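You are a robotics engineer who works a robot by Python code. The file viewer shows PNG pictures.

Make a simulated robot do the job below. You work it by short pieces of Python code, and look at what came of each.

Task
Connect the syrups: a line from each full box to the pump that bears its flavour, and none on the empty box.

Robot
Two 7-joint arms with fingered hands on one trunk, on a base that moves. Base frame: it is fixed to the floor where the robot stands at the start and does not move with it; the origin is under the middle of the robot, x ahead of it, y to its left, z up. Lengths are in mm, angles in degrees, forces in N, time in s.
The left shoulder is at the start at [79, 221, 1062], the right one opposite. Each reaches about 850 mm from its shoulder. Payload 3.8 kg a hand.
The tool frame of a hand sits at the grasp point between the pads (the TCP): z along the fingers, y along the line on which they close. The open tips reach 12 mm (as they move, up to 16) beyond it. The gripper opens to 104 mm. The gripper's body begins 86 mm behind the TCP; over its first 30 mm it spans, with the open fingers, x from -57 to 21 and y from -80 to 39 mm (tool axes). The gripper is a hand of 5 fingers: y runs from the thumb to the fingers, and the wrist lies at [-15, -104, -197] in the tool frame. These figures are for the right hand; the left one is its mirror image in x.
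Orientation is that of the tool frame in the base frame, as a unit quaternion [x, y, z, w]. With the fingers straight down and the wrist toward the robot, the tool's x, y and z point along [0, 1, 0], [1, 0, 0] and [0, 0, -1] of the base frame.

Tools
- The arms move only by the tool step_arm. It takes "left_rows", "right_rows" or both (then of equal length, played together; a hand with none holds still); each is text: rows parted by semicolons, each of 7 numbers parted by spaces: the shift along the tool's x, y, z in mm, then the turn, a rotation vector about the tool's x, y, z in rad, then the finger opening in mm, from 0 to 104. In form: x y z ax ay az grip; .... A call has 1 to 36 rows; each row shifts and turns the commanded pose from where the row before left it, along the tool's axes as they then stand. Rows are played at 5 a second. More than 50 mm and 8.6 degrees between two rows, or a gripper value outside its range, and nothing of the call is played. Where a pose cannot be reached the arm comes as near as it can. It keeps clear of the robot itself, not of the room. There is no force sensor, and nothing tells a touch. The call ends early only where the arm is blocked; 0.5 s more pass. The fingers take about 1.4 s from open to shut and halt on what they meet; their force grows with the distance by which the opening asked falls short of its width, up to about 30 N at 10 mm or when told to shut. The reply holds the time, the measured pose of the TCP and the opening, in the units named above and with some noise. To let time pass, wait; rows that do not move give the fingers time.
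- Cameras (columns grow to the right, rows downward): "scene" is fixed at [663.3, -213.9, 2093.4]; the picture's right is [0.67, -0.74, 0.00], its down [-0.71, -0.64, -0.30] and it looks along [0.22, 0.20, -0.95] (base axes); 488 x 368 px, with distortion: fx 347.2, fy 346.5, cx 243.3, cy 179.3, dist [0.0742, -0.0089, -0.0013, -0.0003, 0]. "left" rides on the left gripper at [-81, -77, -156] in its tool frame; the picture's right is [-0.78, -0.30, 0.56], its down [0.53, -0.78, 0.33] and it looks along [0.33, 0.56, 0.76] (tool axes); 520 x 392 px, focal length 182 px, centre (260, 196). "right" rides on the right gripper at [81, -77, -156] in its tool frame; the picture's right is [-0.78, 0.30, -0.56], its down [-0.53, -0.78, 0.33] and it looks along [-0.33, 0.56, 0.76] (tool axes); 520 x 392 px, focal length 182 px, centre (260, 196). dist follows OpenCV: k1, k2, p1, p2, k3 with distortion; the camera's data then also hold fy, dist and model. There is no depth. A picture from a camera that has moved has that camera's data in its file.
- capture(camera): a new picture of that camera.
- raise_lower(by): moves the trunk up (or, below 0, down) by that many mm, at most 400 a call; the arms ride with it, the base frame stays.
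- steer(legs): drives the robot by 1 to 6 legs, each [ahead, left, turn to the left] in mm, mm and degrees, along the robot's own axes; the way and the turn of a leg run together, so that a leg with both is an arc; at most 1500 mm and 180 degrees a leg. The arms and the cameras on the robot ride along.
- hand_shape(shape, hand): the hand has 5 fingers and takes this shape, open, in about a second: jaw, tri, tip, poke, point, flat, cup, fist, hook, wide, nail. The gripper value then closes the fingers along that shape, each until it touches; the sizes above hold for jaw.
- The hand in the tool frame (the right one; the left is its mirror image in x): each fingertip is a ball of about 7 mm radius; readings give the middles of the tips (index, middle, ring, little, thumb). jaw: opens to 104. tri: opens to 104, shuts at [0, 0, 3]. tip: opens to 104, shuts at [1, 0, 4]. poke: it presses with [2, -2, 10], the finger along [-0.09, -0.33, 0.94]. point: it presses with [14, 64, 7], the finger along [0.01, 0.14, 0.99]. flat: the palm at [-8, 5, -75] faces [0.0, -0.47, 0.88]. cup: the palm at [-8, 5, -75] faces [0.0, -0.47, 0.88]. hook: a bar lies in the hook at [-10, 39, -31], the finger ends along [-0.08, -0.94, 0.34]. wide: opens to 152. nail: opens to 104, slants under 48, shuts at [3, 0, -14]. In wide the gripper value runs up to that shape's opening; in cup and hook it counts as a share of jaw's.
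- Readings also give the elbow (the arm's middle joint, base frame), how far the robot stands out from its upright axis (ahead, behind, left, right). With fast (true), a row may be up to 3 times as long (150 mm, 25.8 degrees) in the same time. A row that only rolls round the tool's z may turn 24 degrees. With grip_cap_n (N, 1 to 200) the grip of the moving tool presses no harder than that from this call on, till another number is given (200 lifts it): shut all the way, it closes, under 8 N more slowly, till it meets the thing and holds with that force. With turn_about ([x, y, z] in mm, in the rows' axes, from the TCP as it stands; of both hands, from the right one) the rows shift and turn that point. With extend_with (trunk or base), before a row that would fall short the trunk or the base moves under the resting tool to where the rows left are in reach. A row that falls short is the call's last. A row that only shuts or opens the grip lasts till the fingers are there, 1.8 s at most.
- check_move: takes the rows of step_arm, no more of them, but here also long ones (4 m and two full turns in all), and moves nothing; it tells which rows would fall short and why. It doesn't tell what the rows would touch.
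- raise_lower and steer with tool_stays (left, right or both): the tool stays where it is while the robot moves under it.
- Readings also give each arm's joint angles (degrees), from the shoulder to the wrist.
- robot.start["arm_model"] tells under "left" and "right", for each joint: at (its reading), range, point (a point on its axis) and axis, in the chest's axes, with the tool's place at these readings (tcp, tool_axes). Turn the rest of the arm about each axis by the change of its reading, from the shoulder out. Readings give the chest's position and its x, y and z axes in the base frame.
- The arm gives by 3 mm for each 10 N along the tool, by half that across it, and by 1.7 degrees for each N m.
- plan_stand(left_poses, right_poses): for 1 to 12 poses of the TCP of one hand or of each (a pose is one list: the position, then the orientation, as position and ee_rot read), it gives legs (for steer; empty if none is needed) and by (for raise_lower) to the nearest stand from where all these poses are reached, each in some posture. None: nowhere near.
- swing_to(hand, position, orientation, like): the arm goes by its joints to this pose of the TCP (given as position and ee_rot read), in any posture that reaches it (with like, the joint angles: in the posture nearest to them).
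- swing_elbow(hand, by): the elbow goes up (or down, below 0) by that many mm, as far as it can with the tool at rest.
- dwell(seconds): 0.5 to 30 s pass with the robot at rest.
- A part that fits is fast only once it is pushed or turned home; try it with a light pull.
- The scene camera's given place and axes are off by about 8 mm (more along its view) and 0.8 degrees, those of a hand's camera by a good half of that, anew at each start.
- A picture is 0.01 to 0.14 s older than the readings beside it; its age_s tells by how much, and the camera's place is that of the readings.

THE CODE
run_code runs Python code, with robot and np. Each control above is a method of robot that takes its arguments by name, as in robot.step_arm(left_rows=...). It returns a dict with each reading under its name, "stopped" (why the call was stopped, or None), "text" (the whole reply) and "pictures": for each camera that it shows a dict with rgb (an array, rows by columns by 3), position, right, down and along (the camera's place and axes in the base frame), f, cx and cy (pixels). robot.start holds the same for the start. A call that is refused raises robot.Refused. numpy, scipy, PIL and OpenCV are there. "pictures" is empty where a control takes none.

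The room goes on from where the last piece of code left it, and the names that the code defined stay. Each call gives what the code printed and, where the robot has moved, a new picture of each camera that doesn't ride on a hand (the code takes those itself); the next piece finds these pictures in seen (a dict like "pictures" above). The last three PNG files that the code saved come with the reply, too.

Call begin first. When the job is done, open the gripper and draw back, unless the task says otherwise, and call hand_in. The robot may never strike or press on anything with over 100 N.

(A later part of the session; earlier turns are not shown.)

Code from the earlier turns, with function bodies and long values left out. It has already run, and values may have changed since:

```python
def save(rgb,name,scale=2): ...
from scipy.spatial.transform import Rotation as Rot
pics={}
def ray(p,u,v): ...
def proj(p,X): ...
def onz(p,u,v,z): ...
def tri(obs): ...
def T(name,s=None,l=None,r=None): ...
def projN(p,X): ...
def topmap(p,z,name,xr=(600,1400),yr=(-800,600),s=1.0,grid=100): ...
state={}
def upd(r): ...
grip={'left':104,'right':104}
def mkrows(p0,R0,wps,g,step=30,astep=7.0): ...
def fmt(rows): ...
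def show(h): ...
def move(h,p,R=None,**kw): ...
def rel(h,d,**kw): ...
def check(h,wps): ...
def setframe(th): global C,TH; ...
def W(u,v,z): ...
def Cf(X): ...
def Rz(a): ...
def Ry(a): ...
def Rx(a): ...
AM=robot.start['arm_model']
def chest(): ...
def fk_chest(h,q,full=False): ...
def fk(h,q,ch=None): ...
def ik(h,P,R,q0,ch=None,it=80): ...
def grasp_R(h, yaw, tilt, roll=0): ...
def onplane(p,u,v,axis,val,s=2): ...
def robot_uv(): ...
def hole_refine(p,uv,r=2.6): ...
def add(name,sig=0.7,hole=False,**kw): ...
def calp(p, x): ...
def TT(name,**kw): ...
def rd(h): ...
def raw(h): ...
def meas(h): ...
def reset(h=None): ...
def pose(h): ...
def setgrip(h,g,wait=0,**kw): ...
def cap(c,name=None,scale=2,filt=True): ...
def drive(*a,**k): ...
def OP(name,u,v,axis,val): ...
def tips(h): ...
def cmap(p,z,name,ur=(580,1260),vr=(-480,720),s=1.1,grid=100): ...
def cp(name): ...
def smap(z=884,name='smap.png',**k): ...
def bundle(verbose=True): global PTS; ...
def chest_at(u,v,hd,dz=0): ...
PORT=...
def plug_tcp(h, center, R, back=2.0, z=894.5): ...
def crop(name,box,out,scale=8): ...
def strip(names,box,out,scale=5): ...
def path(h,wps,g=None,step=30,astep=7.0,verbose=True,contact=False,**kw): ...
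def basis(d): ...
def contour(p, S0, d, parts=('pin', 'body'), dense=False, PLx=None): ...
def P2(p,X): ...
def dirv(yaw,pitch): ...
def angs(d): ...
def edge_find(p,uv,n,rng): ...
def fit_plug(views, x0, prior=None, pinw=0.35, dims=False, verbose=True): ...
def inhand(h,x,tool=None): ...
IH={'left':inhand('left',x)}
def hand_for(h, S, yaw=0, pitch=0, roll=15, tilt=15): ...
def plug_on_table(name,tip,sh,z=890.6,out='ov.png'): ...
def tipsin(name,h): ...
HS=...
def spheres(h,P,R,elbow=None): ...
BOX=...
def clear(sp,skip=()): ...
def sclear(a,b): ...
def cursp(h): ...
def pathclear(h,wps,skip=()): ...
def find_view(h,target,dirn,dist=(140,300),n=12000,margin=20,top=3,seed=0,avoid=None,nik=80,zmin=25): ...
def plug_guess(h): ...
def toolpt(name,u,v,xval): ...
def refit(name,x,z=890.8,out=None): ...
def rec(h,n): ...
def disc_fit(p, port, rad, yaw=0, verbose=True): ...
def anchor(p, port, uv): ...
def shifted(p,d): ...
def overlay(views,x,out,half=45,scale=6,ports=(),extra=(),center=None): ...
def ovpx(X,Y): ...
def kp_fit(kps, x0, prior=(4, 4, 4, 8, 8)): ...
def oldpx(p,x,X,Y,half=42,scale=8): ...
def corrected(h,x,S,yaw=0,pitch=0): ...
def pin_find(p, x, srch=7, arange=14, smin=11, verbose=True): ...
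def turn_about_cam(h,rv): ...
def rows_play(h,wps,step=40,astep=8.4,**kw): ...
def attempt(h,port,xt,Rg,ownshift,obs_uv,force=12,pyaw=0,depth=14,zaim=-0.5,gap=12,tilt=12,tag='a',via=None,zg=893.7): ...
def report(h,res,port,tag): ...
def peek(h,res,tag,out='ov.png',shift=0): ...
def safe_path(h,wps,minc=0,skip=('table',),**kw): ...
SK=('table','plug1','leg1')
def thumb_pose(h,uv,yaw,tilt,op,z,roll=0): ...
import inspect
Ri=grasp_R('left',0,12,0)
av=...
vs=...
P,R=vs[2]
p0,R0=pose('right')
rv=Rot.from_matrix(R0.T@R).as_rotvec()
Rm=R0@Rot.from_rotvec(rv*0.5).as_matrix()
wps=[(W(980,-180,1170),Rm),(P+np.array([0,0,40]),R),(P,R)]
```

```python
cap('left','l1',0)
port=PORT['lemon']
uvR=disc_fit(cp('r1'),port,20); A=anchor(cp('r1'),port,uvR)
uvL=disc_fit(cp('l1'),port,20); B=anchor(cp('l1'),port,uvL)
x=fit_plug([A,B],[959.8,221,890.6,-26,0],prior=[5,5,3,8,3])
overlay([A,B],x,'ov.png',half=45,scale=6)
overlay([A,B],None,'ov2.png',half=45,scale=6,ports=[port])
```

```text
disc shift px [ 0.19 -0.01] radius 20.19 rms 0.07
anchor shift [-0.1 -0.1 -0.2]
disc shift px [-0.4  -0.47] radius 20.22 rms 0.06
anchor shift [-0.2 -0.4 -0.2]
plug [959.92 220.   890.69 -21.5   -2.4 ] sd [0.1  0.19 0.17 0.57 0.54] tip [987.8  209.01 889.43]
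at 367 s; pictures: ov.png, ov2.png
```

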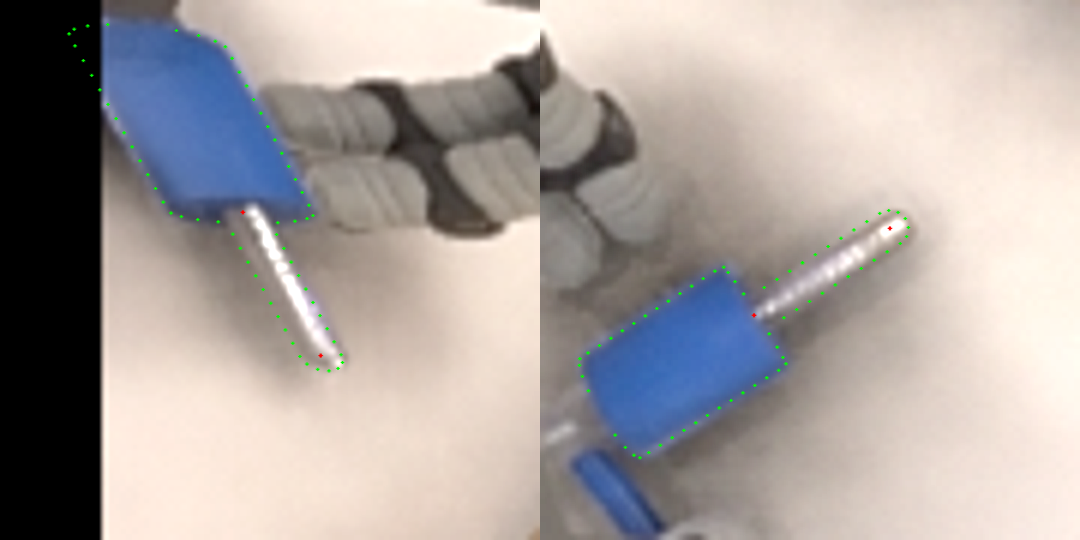

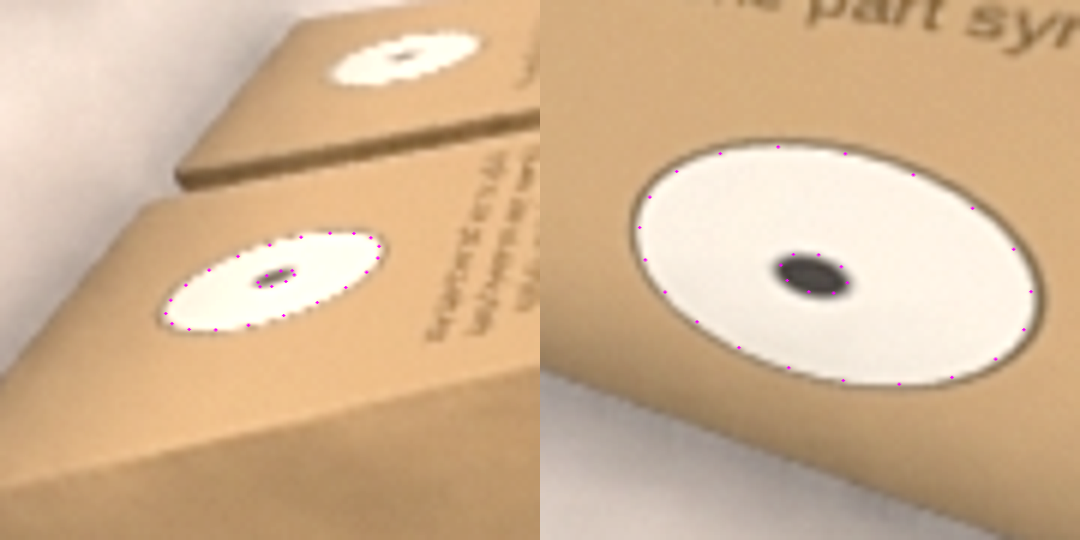

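```python
print(AM['left']['range'])
ownL=np.array([-0.2,-0.4,-0.2])
wps=[]
for (uv,yw,op) in [((925.6,203),-36,46),((926,205),-43,40),((926.3,206),-46,33),((926.3,206),-46,27),((926.3,206),-46,23)]:
    P,R=thumb_pose('left',uv,yw,10,op,894.4,-2); wps.append((P,R,op))
p0,R0=pose('left'); print(robot.check_move(left_rows=fmt(mkrows(p0,R0,wps,grip['left'],step=150,astep=30)))['text'][:300])
print(pathclear('left',wps,skip=SK))
r=path('left',wps,step=3,astep=3,contact=True)
print(tips('left'))
cap('left','l2',0); cap('right','r2',0)
crop('l2',(200,160,320,300),'c.png',6); crop('r2',(0,30,100,150),'c2.png',6)
```

```text
[[-66.0, 170.0], [-23.0, 147.0], [-147.0, 147.0], [2.0, 144.0], [-164.0, 164.0], [-115.0, 115.0], [-172.0, 172.0]]
every row is in reach
left fingertips at the last pose, as now bent (base frame): [[995.0, 49.0, 894.0], [986.0, 63.0, 891.0], [937.0, 63.0, 945.0], [930.0, 73.0, 949.0], [937.0, 20.0, 891.0]]
path clearance (51.8, 'tonic', 1, array([943., 223., 894.])) other arm 142
51.8
left uvz [938.7 217.7 895.8] err [-0.4 -1.5  1.4] ang [ 0.4 -0.  -0.1] w 26.3 q [114, 66, -121, 121, 46, -75, 113] elb [619, 414, 1180] t 369.2
[[960.3 226.4 892.5]
 [947.3 238.7 891.3]
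 [909.6 238.2 944.3]
 [899.7 245.4 948.7]
 [926.5 206.2 890.9]]
at 369 s; pictures: scene, c.png, c2.png
```

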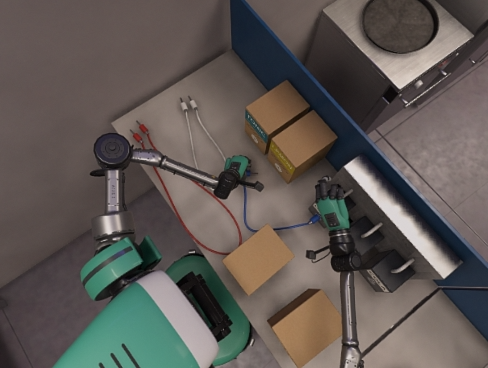

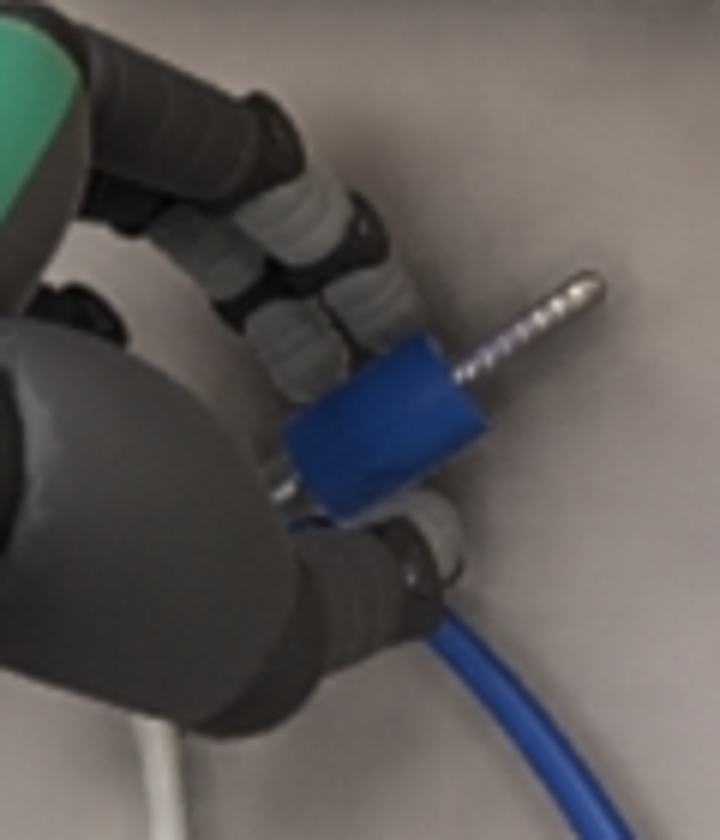

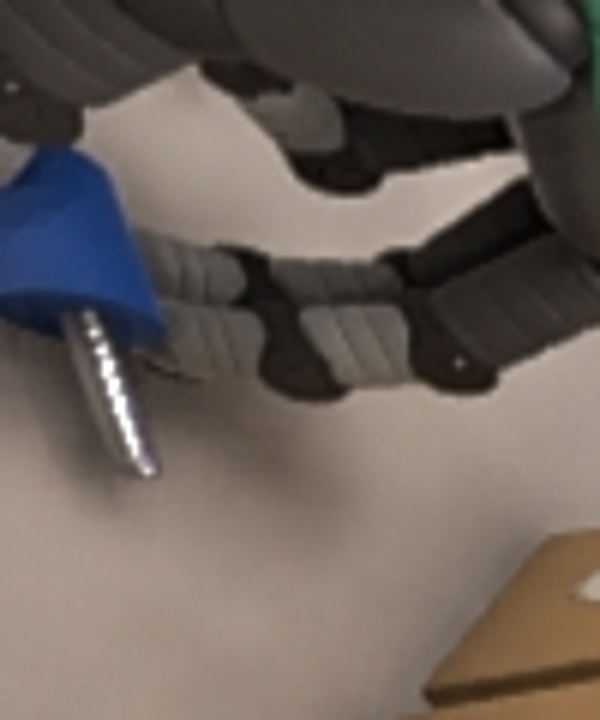

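```python
A=anchor(cp('r2'),port,disc_fit(cp('r2'),port,20)); B=anchor(cp('l2'),port,disc_fit(cp('l2'),port,20))
tipA=np.array([148/6,30+468/6])-0.5; shA=np.array([85/6,30+315/6])-0.5
tipB=np.array([200+590/6,160+285/6])-0.5; shB=np.array([200+455/6,160+380/6])-0.5
x=kp_fit([(A,tipA,28),(A,shA,None),(B,tipB,27),(B,shB,None)],[950,207,893,-46,0],prior=(6,6,6,10,10))
x=fit_plug([A,B],x,prior=[3,3,3,5,5])
overlay([A,B],x,'ov.png',half=45,scale=6)
p,R=pose('left'); s,d=inhand('left',x,(meas('left')[0],R)); print('in hand',s,d,'centre',s-d*14.5)
print(state['left_fingertips'],state['left_width'])
```

```text
disc shift px [0.44 0.04] radius 20.23 rms 0.06
anchor shift [-0.2 -0.1 -0.4]
disc shift px [-1.46  1.98] radius 19.92 rms 0.07
anchor shift [ 1.3 -0.9  1. ]
plug [953.28 208.83 891.8  -37.68   0.45] sd [0.5  0.59 0.66 1.9  1.84] tip [977.03 190.5  892.04] res [ 0.21  0.32  0.   -0.08  0.51  0.03]
plug [952.73 209.43 891.07 -38.61  -2.03] sd [0.13 0.18 0.21 0.59 0.67] tip [976.16 190.72 890.01]
in hand [-14.6   4.2   7.5] [-1.   0.1  0.2] centre [-0.5  2.3  4.5]
[[-8.9, 20.2, 4.2], [8.9, 19.3, 2.3], [25.0, -6.3, -55.3], [36.1, -8.3, -61.8], [0.0, -18.2, 2.9]] 26.3
at 369 s; pictures: ov.png
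```

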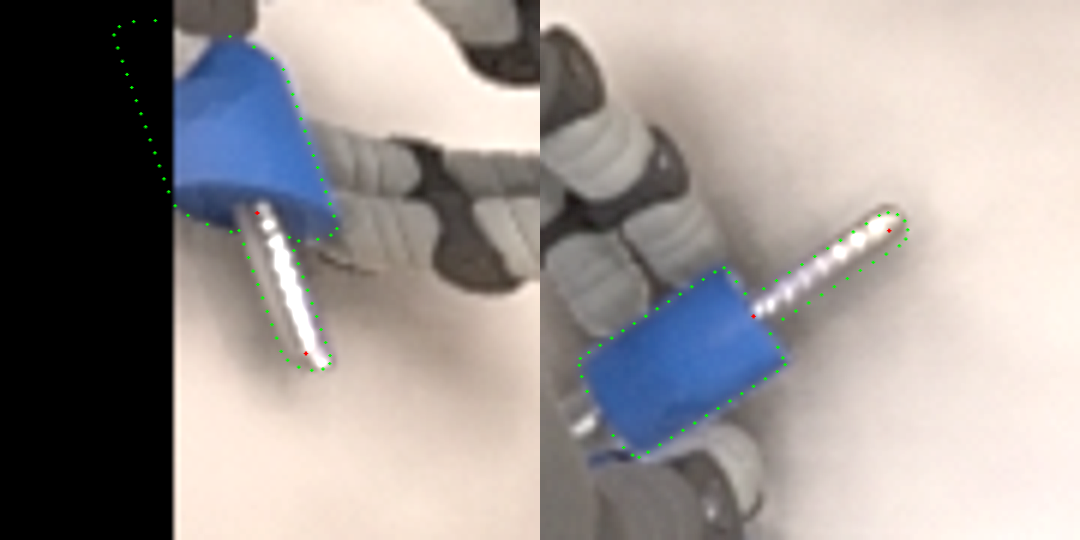

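```python
def attempt2(h,port,ownshift,obs_uv,force=12,pyaw=0,depth=14,zaim=-0.5,gap=12,gap0=24,tilt=12,roll=0,tag='a',via=None,close=True):
    # the plug is already between the fingers, IH[h] is set
    o='left' if h=='right' else 'right'; port=np.array(port[:3],float); n=Cf(dirv(pyaw,0)); ownshift=np.array(ownshift,float)
    if close: setgrip(h,0,grip_cap_n=force)
    S=port-ownshift-n*(30+gap0+6); S[2]=891.8
    wps=(via or [])+[hand_for(h,S,yaw=pyaw,tilt=tilt,roll=roll)]
    rows_play(h,wps,step=16,astep=8)
    cap(h,h[0]+tag+'1',0); B=shifted(cp(h[0]+tag+'1'),ownshift); g=plug_guess(h)+np.r_[ownshift,0,0]
    a,b,s=pin_find(B,g)
    if s<0.07: print('pin not found'); return None
    x1=kp_fit([(B,a,27),(B,b,None)],g,prior=(3,3,0.4,6,0.7))
    S=port-n*(30+gap); S[2]+=zaim-0.5
    P,R=corrected(h,x1,S,pyaw,-0.5); Pm=P-W(*n)*(gap0+6-gap)*0.75-np.array([0,0,14])
    rows_play(h,[(Pm,R),(P,R)],step=24)
    cap(h,h[0]+tag+'2',0); cap(o,o[0]+tag+'2',0); t2=state['time_s']
    B=shifted(cp(h[0]+tag+'2'),ownshift)
    try:
        uvn=disc_fit(cp(o[0]+tag+'2'),port,RAD(port),pyaw)
        if np.linalg.norm(uvn-obs_uv)<3: obs_uv=uvn
    except Exception as e: print(e)
    A=anchor(cp(o[0]+tag+'2'),port,obs_uv)
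    g=np.array([*S,pyaw,1.0]); g[2]+=0.5
    a,b,s1=pin_find(B,g); a2,b2,s2=pin_find(A,g)
    kps=[]
    if s1>0.09: kps+=[(B,a,27),(B,b,None)]
    if s2>0.07: kps+=[(A,a2,27),(A,b2,None)]
    x2=kp_fit(kps,g,prior=(1.5,2,2,3,3))
    tip=x2[:3]+Cf(dirv(x2[3],x2[4]))*28
    e=port+np.array([0,0,zaim])-tip; e-=n*(e@n); print('correction',e)
    res=dict(A=A,B=B,x=x2)
    if np.linalg.norm(e)>7 or not kps: print('too far off; not pushing'); return res
    p,R=pose(h); dist=(port-tip)@n-2
    rows_play(h,[(p+W(*(e+n*(dist-5))),R),(p+W(*(e+n*(dist+1))),R),(p+W(*(e+n*(dist+depth*0.45))),R),(p+W(*(e+n*(dist+depth))),R)],step=40)
    print('pushed',state['time_s']-t2,'err',Cf(meas(h)[0]-pose(h)[0]),'w',state[h+'_width'])
    cap(h,h[0]+tag+'3',0); cap(o,o[0]+tag+'3',0)
    return res
def RAD(port): return 15 if (port[1]<-50 and port[0]>1000) else 20
t=np.radians(10); d=np.array([-np.cos(t),0,np.sin(t)])
IH['left']=(np.array([-0.5,0,3.6])+d*14.5,d)
S=np.array([port[0]-60,port[1],891.8]); P,R=hand_for('left',S,yaw=0,tilt=10,roll=-2)
P2_,R2_=hand_for('left',port-np.array([42,0,0]),yaw=0,tilt=10,roll=-2); P3_,R3_=hand_for('left',port-np.array([10,0,0]),yaw=0,tilt=10,roll=-2)
wps=[(P,R),(P2_-W(13,0,14),R),(P2_,R2_),(P3_,R3_)]
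print(Cf(P),pathclear('left',wps[:3],skip=SK)); print(clear(spheres('left',P3_,R3_)[3:],SK))
p0,R0=pose('left'); print(robot.check_move(left_rows=fmt(mkrows(p0,R0,wps,grip['left'],step=150,astep=30)))['text'][:300])
```

```text
path clearance (6.0, 'lemon', 8, array([968., 158., 908.])) other arm 46
[964.7 157.7 895.3] 6.0
(8.0, 'lemon', 0)
every row is in reach
left fingertips at the last pose, as now bent (base frame): [[1039.0, -18.0, 928.0], [1021.0, -16.0, 924.0], [990.0, -38.0, 980.0], [978.0, -36.0, 984.0], [1023.0, -54.0, 926.0]]
at 370 s; pictures: scene
```

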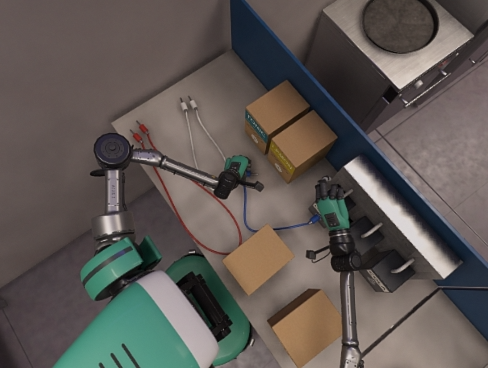

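```python
res=attempt2('left',port,(0.3,-0.5,0.2),uvR,force=12,tilt=10,roll=-2,tag='b')
if res: report('left',res,port,'b')
```

```text
left width 16.6 tips [[-8.7, 14.7, 4.3], [8.2, 14.4, 4.0], [25.3, -7.0, -60.3], [36.4, -7.1, -66.0], [-0.1, -16.1, 3.3]]
pin score 0.191 shift [-3.   1.8] turn -2.5
plug [977.02 156.42 891.99   2.25   0.02] sd [0.39 0.75 0.4  2.02 0.7 ] tip [1006.99  157.59  892.  ] res [0.08 0.02 0.08]
disc shift px [ 0.58 -0.29] radius 20.16 rms 0.05
anchor shift [ 0.1 -0.4 -0.6]
pin score 0.170 shift [ 3.  -3.5] turn 1.5
pin score 0.183 shift [-5.  -4.8] turn 0.0
plug [999.36 161.88 922.41   5.27  -8.17] sd [0.38 0.8  0.62 1.98 1.6 ] tip [1028.93  164.6   918.15] res [-3.36  0.62  0.48  0.48  4.2  -0.47]
correction [ 0.  -6.6  7. ]
too far off; not pushing
Traceback (most recent call last):
  File "code97", line 3, in <module>
    if res: report('left',res,port,'b')
            ~~~~~~^^^^^^^^^^^^^^^^^^^^^
  File "code68", line 41, in report
    A3=dict(res['A']); A3['rgb']=pics[o[0]+tag+'3']['rgb']; B3=dict(res['B']); B3['rgb']=pics[h[0]+tag+'3']['rgb']
                                 ~~~~^^^^^^^^^^^^^^
KeyError: 'rb3'
at 373 s; pictures: scene, ov.png
```

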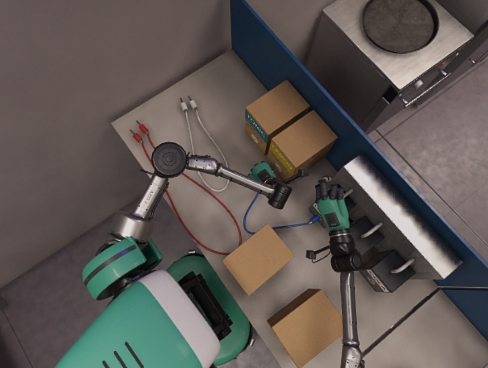

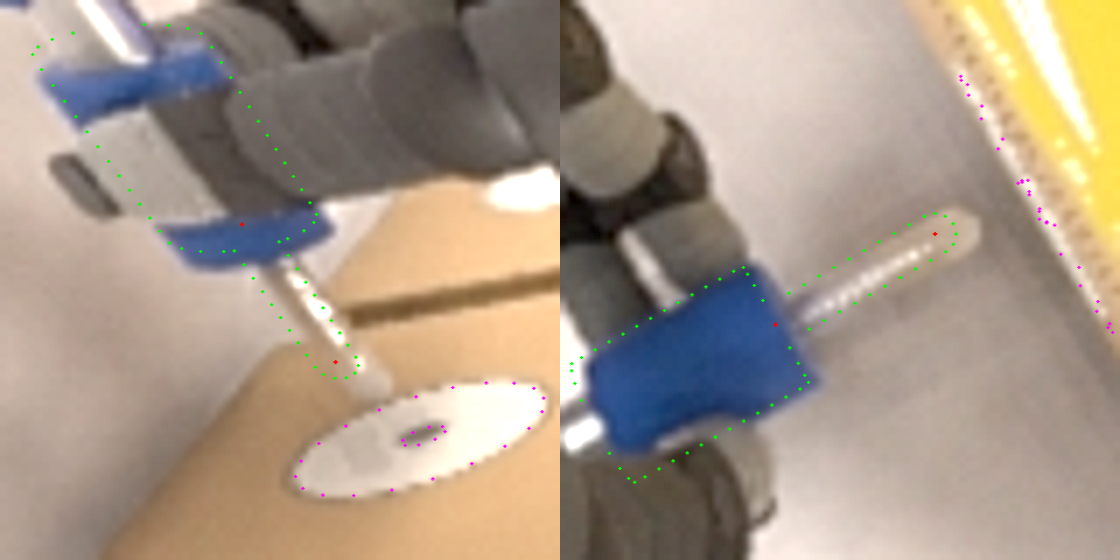

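```python
src=inspect.getsource(pin_find)
src=src.replace("def pin_find(p,x,srch=7,arange=14,smin=11,verbose=True):","def pin_find2(p,x,srch=7,arange=14,smin=11,verbose=True,line=None):")
src=src.replace("        return (e*wt).mean(1)","""        sc=(e*wt).mean(1)
        if line is not None:
            tl=(line[1]-line[0])/np.linalg.norm(line[1]-line[0]); dd=(c+sh-line[0])@np.array([-tl[1],tl[0]]); sc=sc-0.02*dd**2
        return sc""")
exec(src)
def pin_stereo(A,B,g,prior=(2.5,3,3,4,4),verbose=True):
    a,b,s1=pin_find2(B,g,verbose=verbose)
    o,d=ray(B,*a); t=(W(*g[:3])+dirv(g[3],g[4])*27-o)@d
    line=(P2(A,o+d*(t-8)),P2(A,o+d*(t+8)))
    a2,b2,s2=pin_find2(A,g,line=line if s1>0.09 else None,verbose=verbose)
    kps=[]
    if s1>0.09: kps+=[(B,a,27),(B,b,None)]
    if s2>0.06: kps+=[(A,a2,27),(A,b2,None)]
    return kp_fit(kps,g,prior=prior),s1,s2
import time
A,B=res['A'],res['B']; g=np.array([port[0]-42,port[1],port[2]-0.5,0,1.0])
t0=time.time(); x,s1,s2=pin_stereo(A,B,g); print(time.time()-t0)
t0=time.time(); xf=fit_plug([A,B],x,prior=[1.5,1.5,1.5,3,3]); print(time.time()-t0)
overlay([A,B],x,'ov.png',half=40,scale=7,ports=[port]); overlay([A,B],xf,'ov2.png',half=40,scale=7,ports=[port])
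print(inhand('left',x,pics['lb2']['tool']))
```

```text
pin score 0.170 shift [ 3.  -3.5] turn 1.5
pin score 0.130 shift [0.2 1.8] turn 2.0
plug [1002.13  160.97  923.78    0.25   -1.74] sd [0.33 0.85 0.85 2.17 2.15] tip [1032.12  161.1   922.87] res [-0.29  0.06 -0.09  0.08  0.22 -0.02]
0.12019467353820801
plug [1002.11  160.32  923.83    1.06   -2.26] sd [0.11 0.17 0.19 0.6  0.56] tip [1032.08  160.88  922.65]
2.466033697128296
(array([-15.3,   1.4,   7.2]), array([-1. ,  0. ,  0.2]))
at 373 s; pictures: ov.png, ov2.png
```

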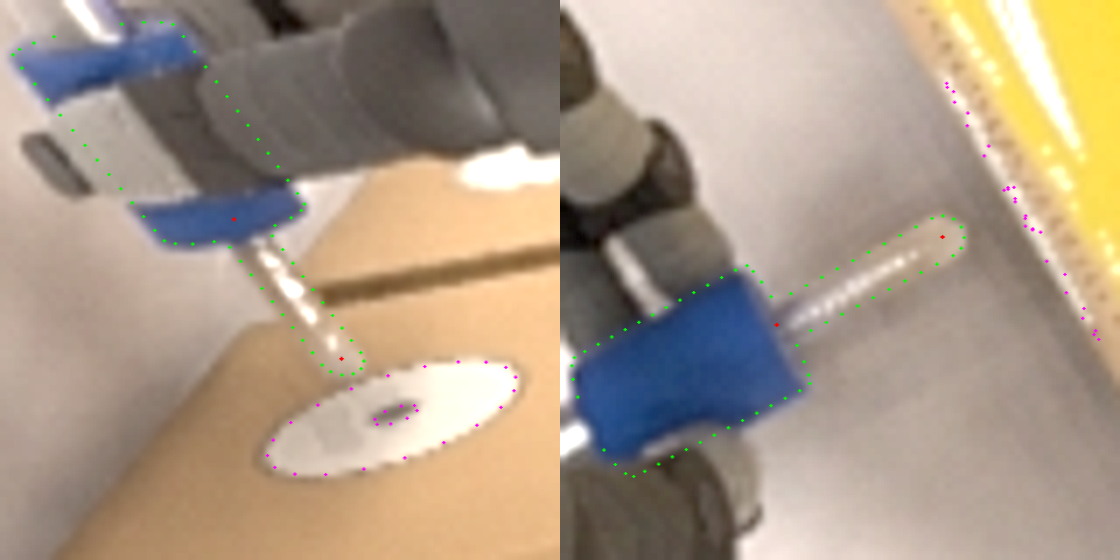

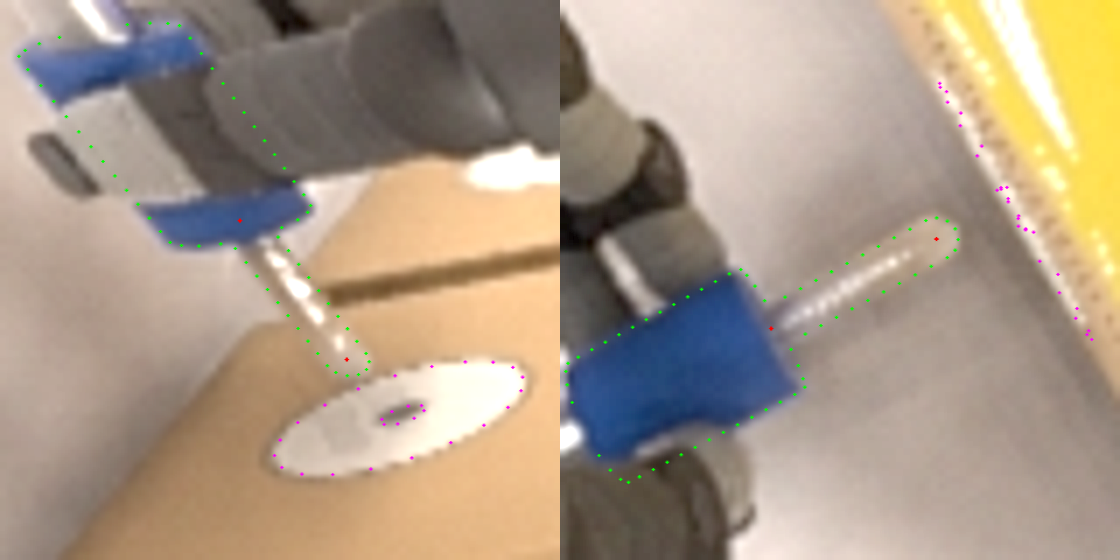

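```python
def finish(h,port,ownshift,obs_uv,g,pyaw=0,depth=14,zaim=-0.3,tag='a',maxe=7):
    o='left' if h=='right' else 'right'; port=np.array(port[:3],float); n=Cf(dirv(pyaw,0))
    cap(h,h[0]+tag+'2',0); cap(o,o[0]+tag+'2',0); t2=state['time_s']
    B=shifted(cp(h[0]+tag+'2'),ownshift)
    try:
        uvn=disc_fit(cp(o[0]+tag+'2'),port,RAD(port),pyaw)
        if np.linalg.norm(uvn-obs_uv)<3: obs_uv=uvn
    except Exception as e: print(e)
    A=anchor(cp(o[0]+tag+'2'),port,obs_uv)
    x2,s1,s2=pin_stereo(A,B,g)
    tip=x2[:3]+Cf(dirv(x2[3],x2[4]))*28
    e=port+np.array([0,0,zaim])-tip; e-=n*(e@n); print('correction',e)
    res=dict(A=A,B=B,x=x2)
    pics[h[0]+tag+'3']=pics[h[0]+tag+'2']; pics[o[0]+tag+'3']=pics[o[0]+tag+'2']
    if np.linalg.norm(e)>maxe or s1<0.09 or s2<0.06: print('too far off; not pushing'); return res
    p,R=pose(h); dist=(port-tip)@n-2
    rows_play(h,[(p+W(*(e+n*(dist-5))),R),(p+W(*(e+n*(dist-1))),R),(p+W(*(e+n*(dist+depth*0.4))),R),(p+W(*(e+n*(dist+depth))),R)],step=40)
    print('pushed',state['time_s']-t2,'err',Cf(meas(h)[0]-pose(h)[0]),'w',state[h+'_width'])
    cap(h,h[0]+tag+'3',0); cap(o,o[0]+tag+'3',0)
    return res
res=finish('left',port,(0.3,-0.5,0.2),uvR,x.copy(),tag='c')
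report('left',res,port,'c')
```

```text
disc shift px [ 0.59 -0.28] radius 20.16 rms 0.06
anchor shift [ 0.1 -0.4 -0.6]
pin score 0.164 shift [0.5 0. ] turn 1.0
pin score 0.124 shift [0. 0.] turn 0.0
plug [1002.4   161.11  923.8    -0.19   -2.1 ] sd [0.33 0.85 0.87 2.18 2.2 ] tip [1032.38  161.01  922.7 ] res [-0.19 -0.02 -0.02  0.    0.23 -0.01]
correction [ 0.  -3.2  2.8]
pushed 1.1999999999999886 err [-2.3  0.1  1.1] w 16.6
at 375 s; pictures: scene, ov.png
```

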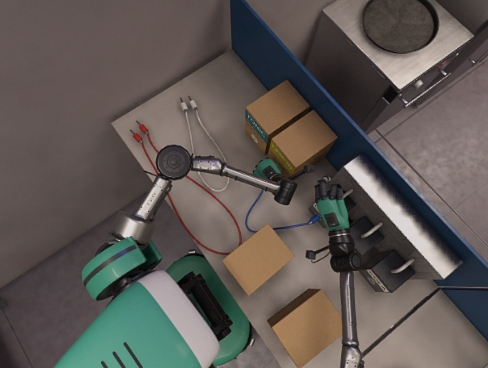

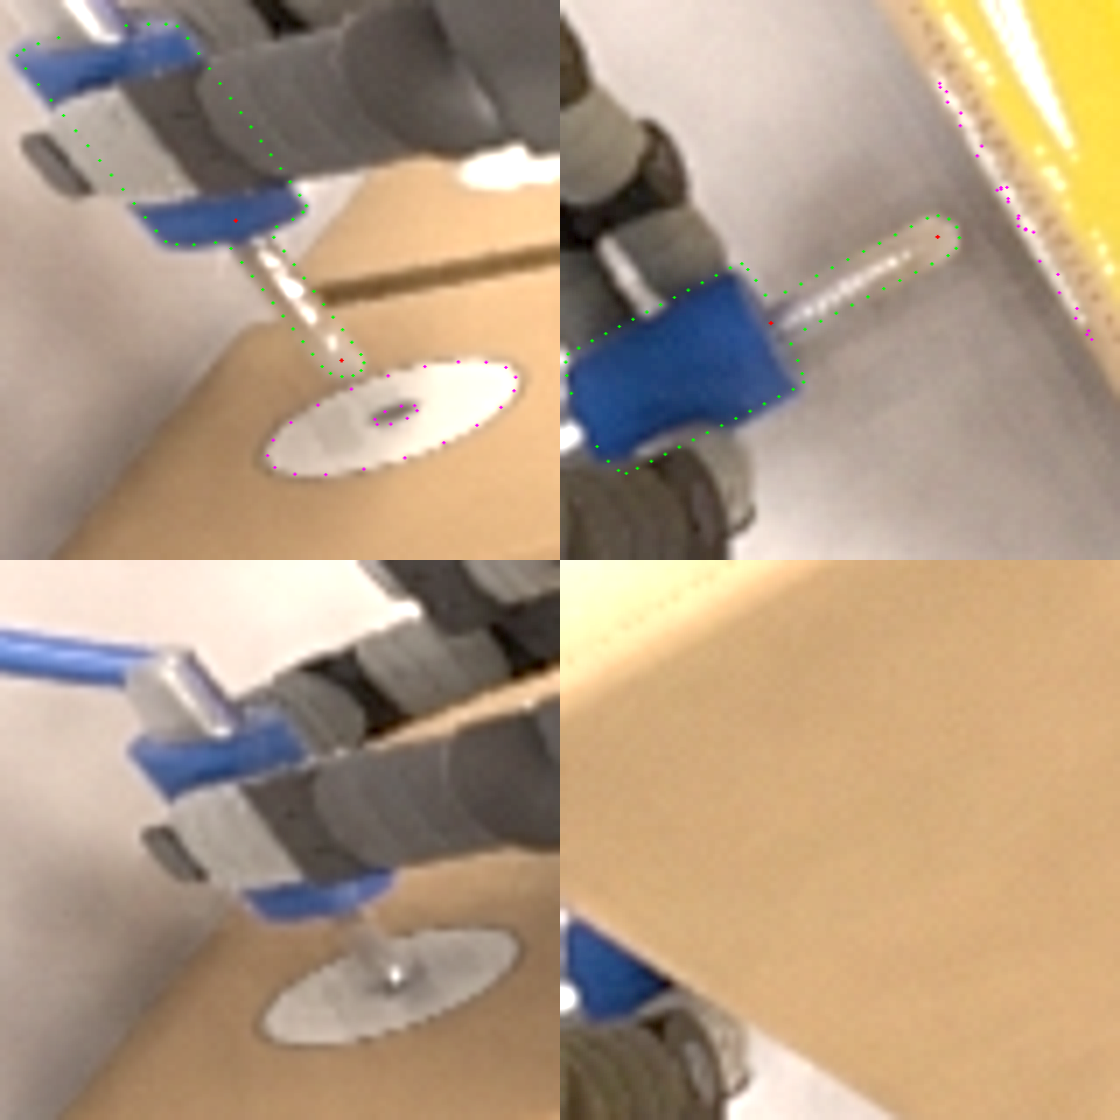

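```python
setgrip('left',0,grip_cap_n=30)
for k in range(4):
    p,R=pose('left'); rows_play('left',[(p+W(5,0,0),R)],step=3)
    e=Cf(meas('left')[0]-pose('left')[0]); print(Cf(meas('left')[0]),e,state['left_width'])
    if e[0]<-6.5: break
peek('left',res,'c4')
```

```text
left width 14.4 tips [[-10.1, 14.3, 3.1], [15.9, 12.4, 2.9], [25.2, -5.1, -64.1], [37.0, -5.9, -70.0], [1.8, -15.6, 2.7]]
[1011.   157.5  930.9] [-1.7  0.7 -0.2] 12.2
[1013.5  157.6  930.5] [-4.2  0.7 -0.6] 12.8
[1015.1  158.3  931.1] [-7.6  1.4  0. ] 11.8
at 378 s; pictures: scene, ov.png
```

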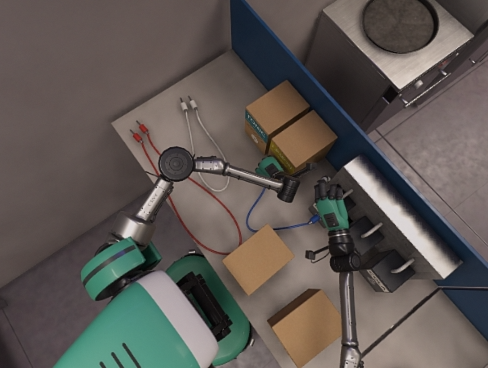

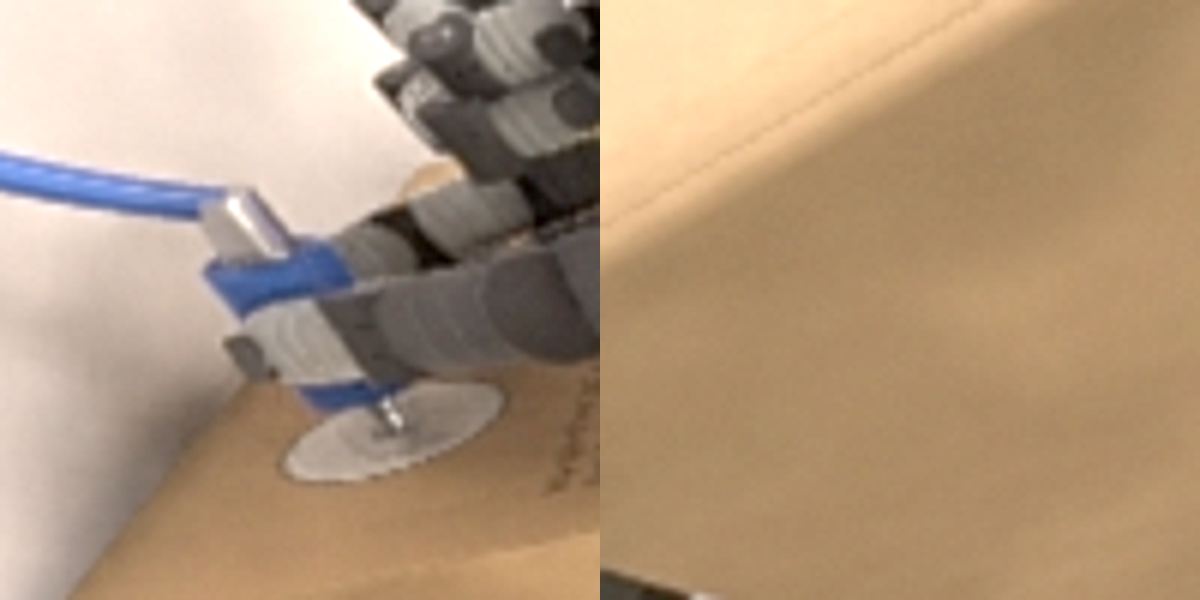

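```python
p,R=pose('left'); rows_play('left',[(p+W(-7,0,0),R)],step=4)
setgrip('left',34)
p,R=pose('left'); r=path('left',[(p+W(-30,0,6),R)],step=8)
cap('right','r3',0); cap('left','l3',0)
uv=disc_fit(cp('r3'),port,20); A=anchor(cp('r3'),port,uvR+np.array([0.4,-0.28])); B=shifted(cp('l3'),(0.3,-0.5,0.2))
x=fit_plug([A,B],[1030,157.8,925.9,0,0],prior=[6,1,1,2,2],pinw=0)
overlay([A,B],x,'ov.png',half=40,scale=7,ports=[port])
```

```text
left width 35.0 tips [[-9.2, 23.5, 3.7], [9.9, 24.5, 3.9], [25.0, -7.0, -57.9], [36.2, -8.1, -63.2], [-0.6, -24.3, 2.8]]
left uvz [985.4 156.9 938.9] err [-0.3  0.   1.8] ang [-0.1 -0.1 -0. ] w 35.0 q [111, 34, -111, 93, 71, -104, 147] elb [728, 299, 1196] t 381.4
disc shift px [-0.28  0.66] radius 20.27 rms 0.06
anchor shift [-0.1  0.2  0.4]
plug [1031.14  153.52  927.53    0.26   -1.08] sd [0.11 0.19 0.2  0.59 0.63] tip [1061.14  153.66  926.97]
at 381 s; pictures: scene, ov.png
```

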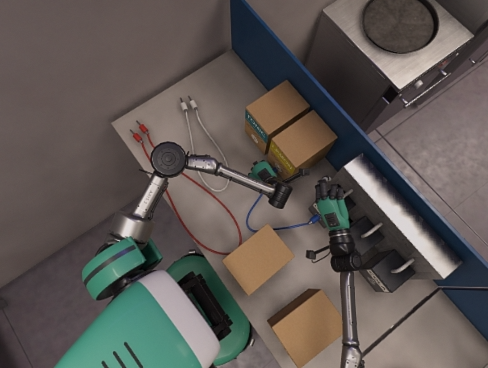

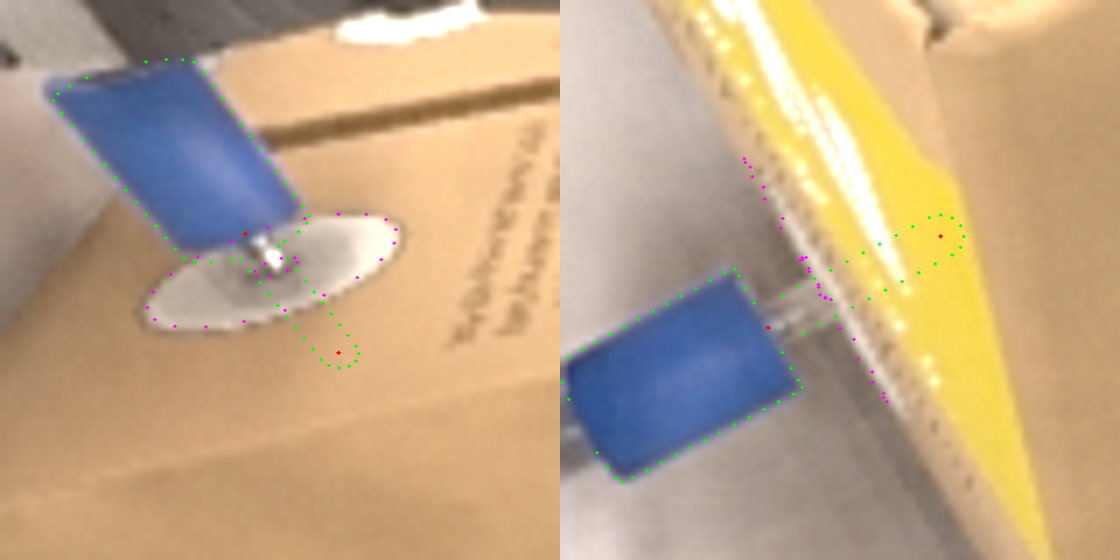

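```python
R=grasp_R('left',0,10,0)
print(Cf(pose('left')[0]),Cf(meas('left')[0]))
path('left',[(W(1000,157,932),R),(W(1012.5,157,930),R)],step=6)
setgrip('left',0,grip_cap_n=26)
for k in range(6):
    p,R=pose('left'); rows_play('left',[(p+W(5 if k<2 else 3.5,0,0),R)],step=3)
    e=Cf(meas('left')[0]-pose('left')[0]); print(Cf(meas('left')[0]),e,state['left_width'])
    if e[0]<-9: break
print(state['left_fingertips'])
peek('left',res,'c5')
```

```text
[985.6 156.9 937.7] [985.4 156.9 938.9]
left uvz [1012.1  157.7  932.4] err [-0.4  0.7  2.4] ang [-0.1 -0.1  0.1] w 35.0 q [109, 32, -110, 85, 71, -102, 145] elb [738, 285, 1188] t 383.1
left width 17.9 tips [[-7.8, 15.5, 2.6], [8.2, 15.1, 3.3], [25.1, -6.6, -57.4], [36.4, -8.6, -64.3], [-0.1, -13.5, 3.0]]
[1013.7  158.1  931.3] [-3.7  0.9  0.6] 14.8
[1015.1  157.9  932.1] [-7.3  0.8  1.4] 14.7
[1022.7  157.   931.3] [-3.2 -0.2  0.6] 14.7
[1024.8  157.2  931.9] [-4.6 -0.   1.2] 14.7
[1027.   157.   931.6] [-5.9 -0.2  1. ] 14.7
[1028.8  157.1  932. ] [-7.6 -0.1  1.3] 14.7
[[-8.1, 13.6, 4.5], [9.6, 15.0, 4.1], [25.3, -4.0, -66.4], [37.6, -5.8, -69.5], [3.3, -14.1, 1.1]]
at 389 s; pictures: scene, ov.png
```

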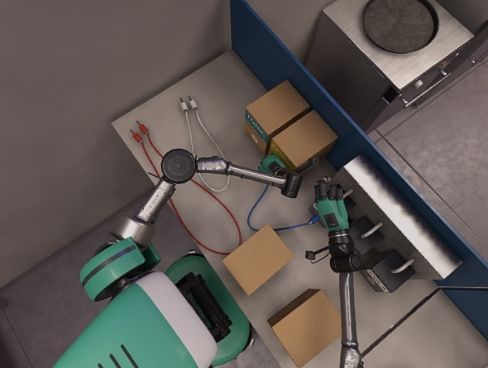

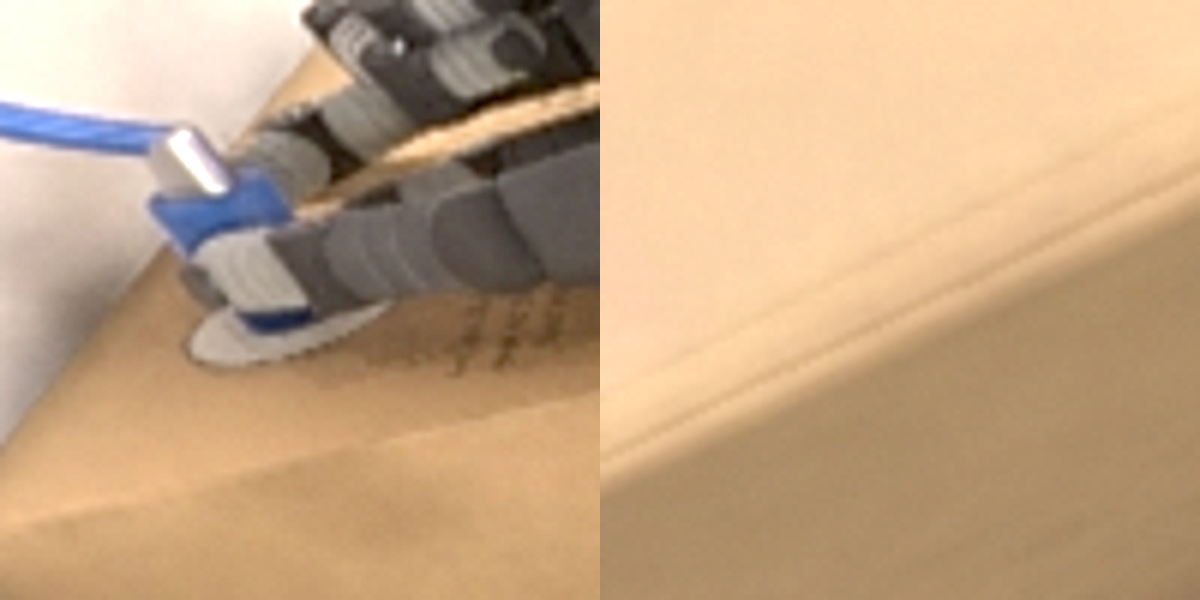

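```python
p,R=pose('left'); rows_play('left',[(p+W(-8,0,0),R)],step=4)
setgrip('left',34)
p,R=pose('left'); r=path('left',[(p+W(-10,0,8),R),(p+W(-25,0,35),R),(p+W(-70,0,40),R)],step=8)
cap('right','r3',0); cap('left','l3',0)
A=anchor(cp('r3'),port,disc_fit(cp('r3'),port,20)); B=anchor(cp('l3'),port,disc_fit(cp('l3'),port,20))
x=fit_plug([A,B],[1040,157.8,925.9,0,0],prior=[6,1,1,2,2],pinw=0)
overlay([A,B],x,'ov.png',half=40,scale=7,ports=[port])
```

```text
left width 36.5 tips [[-8.9, 28.4, 4.3], [9.4, 23.5, 4.0], [25.1, -7.9, -57.6], [36.6, -9.3, -62.3], [0.5, -24.9, 2.5]]
left uvz [959.9 156.9 970.7] err [ 1.5 -0.3  0.1] ang [ 0.1 -0.2  0.1] w 34.2 q [115, 38, -108, 100, 75, -108, 150] elb [718, 314, 1208] t 393.7
disc shift px [2.23 1.91] radius 19.99 rms 0.06
anchor shift [-2.9  0.7 -1.1]
disc shift px [1.6  0.52] radius 20.05 rms 0.08
anchor shift [-1.2  1.2  0.3]
plug [1039.78  157.89  925.88   -0.22   -0.64] sd [0.09 0.16 0.18 0.48 0.55] tip [1069.78  157.78  925.54]
at 394 s; pictures: scene, ov.png
```

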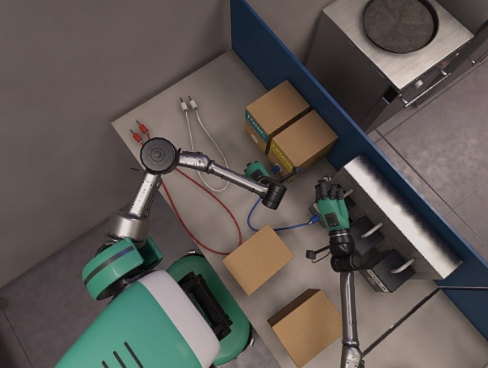

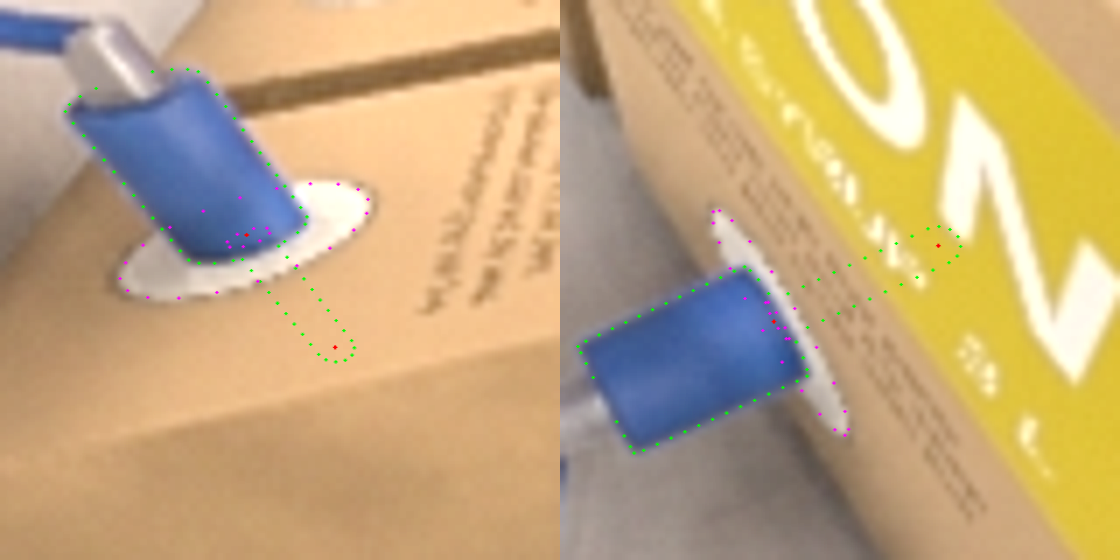

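```python
BOX['plug2']=(990,1040,143,173,880,940); SK=('table','plug1','leg1')
PORT['lemon']=PORT['lemon']+np.array([2,0,0])
P,R=pose('right'); Rp=grasp_R('right',25,10,0)
rv=Rot.from_matrix(R.T@Rp).as_rotvec(); Rm=R@Rot.from_rotvec(rv*0.5).as_matrix()
r=safe_path('right',[(P+np.array([0,0,45]),R),(W(980,-200,1170),Rm),(W(930,-380,1130),Rp)],minc=10,skip=SK)
Rl=grasp_R('left',-100,10,-2)
wps=[(W(930,280,1000),grasp_R('left',-45,10,0)),(W(930,450,990),grasp_R('left',-90,10,0)),(W(945,590,960),Rl)]
r=safe_path('left',wps,minc=10,skip=SK)
cap('left','l4',2); smap()
```

```text
path clearance (27.6, 'cola', 8, array([1074.,  -17., 1112.])) other arm 45
right uvz [ 931.4 -378.2 1130.4] err [1.4 1.8 0.4] ang [ 0.1 -0.   0.2] w 35.5 q [108, 60, -74, 109, -117, 115, -77] elb [636, -524, 1191] t 399.1
path clearance (-27.4, 'wallL', 7, array([945., 590., 960.])) other arm 297
Traceback (most recent call last):
  File "code104", line 9, in <module>
    r=safe_path('left',wps,minc=10,skip=SK)
  File "code78", line 6, in safe_path
    if c<minc: raise Exception('too tight')
               ^^^^^^^^^^^^^^^^^^^^^^^^^^^^
Exception: too tight
at 399 s; pictures: scene
```

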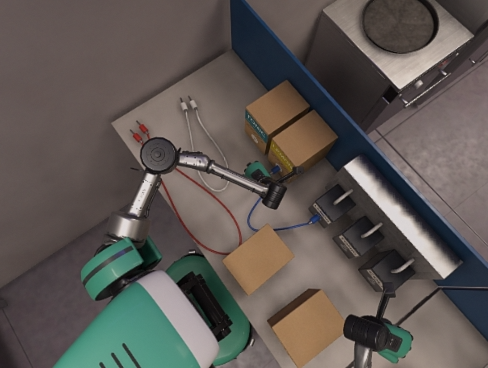

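```python
Rl=grasp_R('left',-95,3,-2)
wps=[(W(930,280,1000),grasp_R('left',-45,10,0)),(W(935,450,990),grasp_R('left',-85,5,0)),(W(945,550,965),Rl)]
r=safe_path('left',wps,minc=10,skip=SK)
print(clear(cursp('left'),SK))
cap('left','l4',2); smap()
```

```text
path clearance (27.5, 'plug2', 0, array([956., 168., 973.])) other arm 297
left uvz [947.1 550.6 964.9] err [ 2.1  0.6 -0.1] ang [-0.   0.1 -0.2] w 34.2 q [114, 83, -108, 62, 114, -56, -32] elb [542, 445, 1160] t 403.0
(44.5, 'wallL', 7)
at 403 s; pictures: scene, l4.png, smap.png
```

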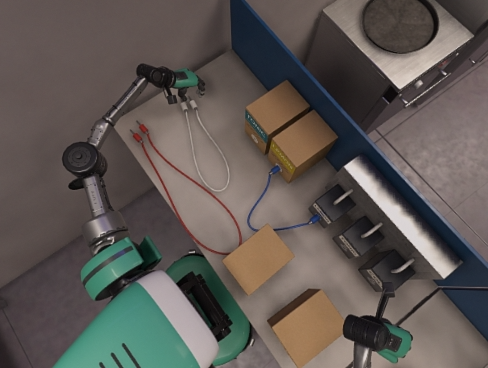

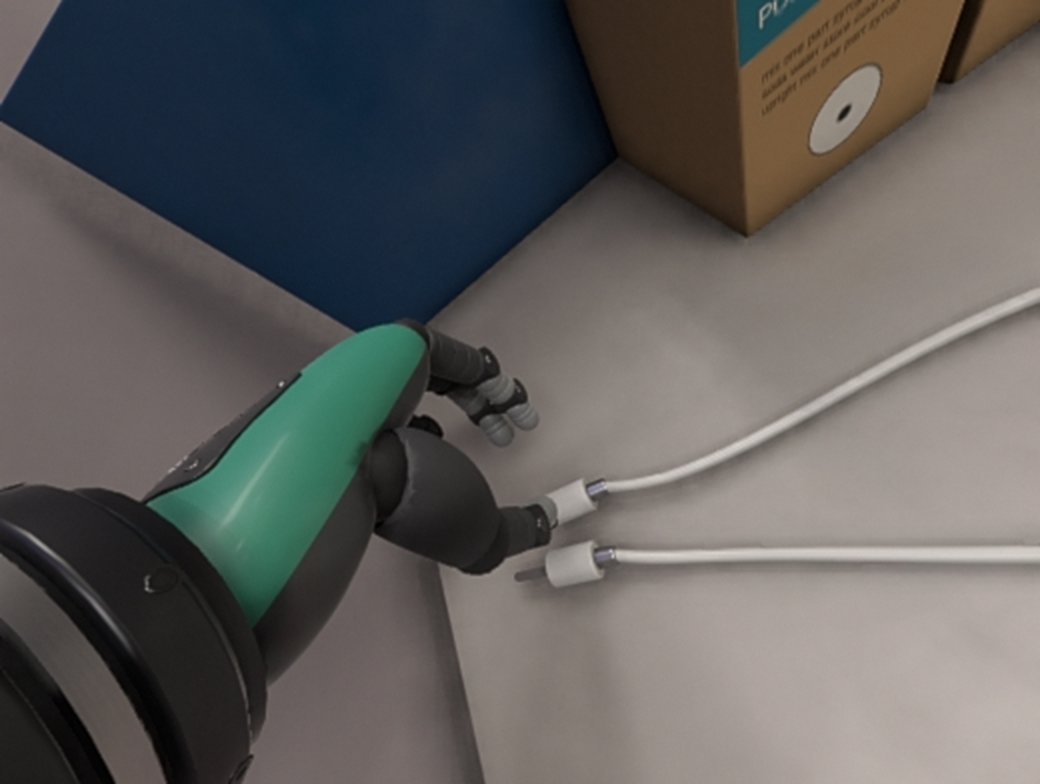

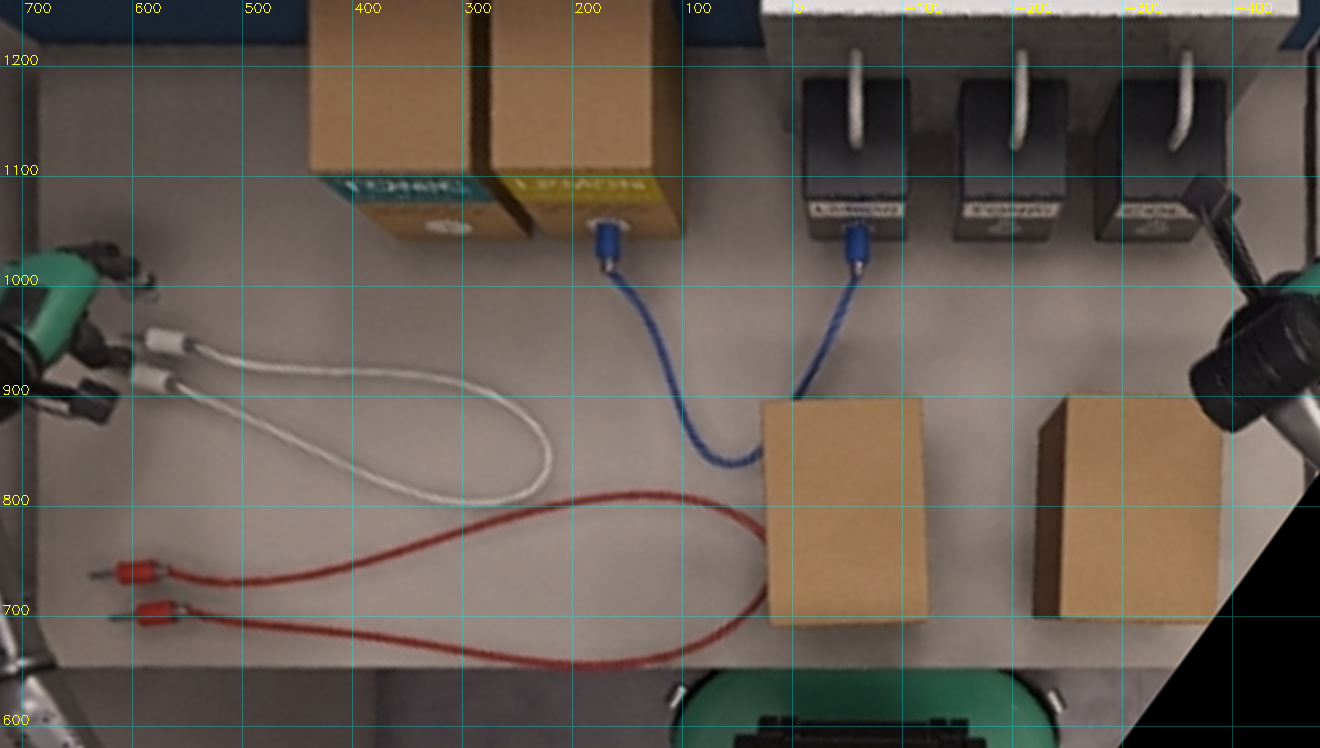

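```python
B=anchor(cp('l4'),PORT['tonic'],disc_fit(cp('l4'),PORT['tonic'],20))
c2,y2,xw2=plug_on_table('l4',(517,577),(549,568),out='ov2.png')
a=OP('l4',607,486,2,890.6); b=OP('l4',552,506,2,890.6); print(a,b,angs(W(*(b-a))))
x0=[b[0],b[1],890.6,angs(W(*(b-a)))[0],0]
xw1=fit_plug([cp('l4')],x0,prior=[4,4,0.05,6,0.3],pinw=0); overlay([cp('l4')],xw1,'ov.png',half=45,scale=7)
print(xw1[:3]-Cf(dirv(xw1[3],0))*14.5)
```

```text
disc shift px [-0.02 -0.87] radius 20.29 rms 0.06
anchor shift [-0.5  0.3 -0.7]
plug [915.12 589.31 890.66  75.35  -2.18] sd [0.17 0.25 0.23 0.48 1.03] tip [922.7  618.32 889.52]
centre [911.5 575.3 890.7] yaw 75.4
[941.7 533.3 890.6] [949.8 573.2 890.6] (np.float64(78.4756912148018), np.float64(0.0))
plug [948.97 577.51 890.6   81.03   0.02] sd [0.38 0.3  0.05 1.26 0.3 ] tip [953.65 607.14 890.61]
[946.7 563.2 890.6]
at 403 s; pictures: ov2.png, ov.png
```

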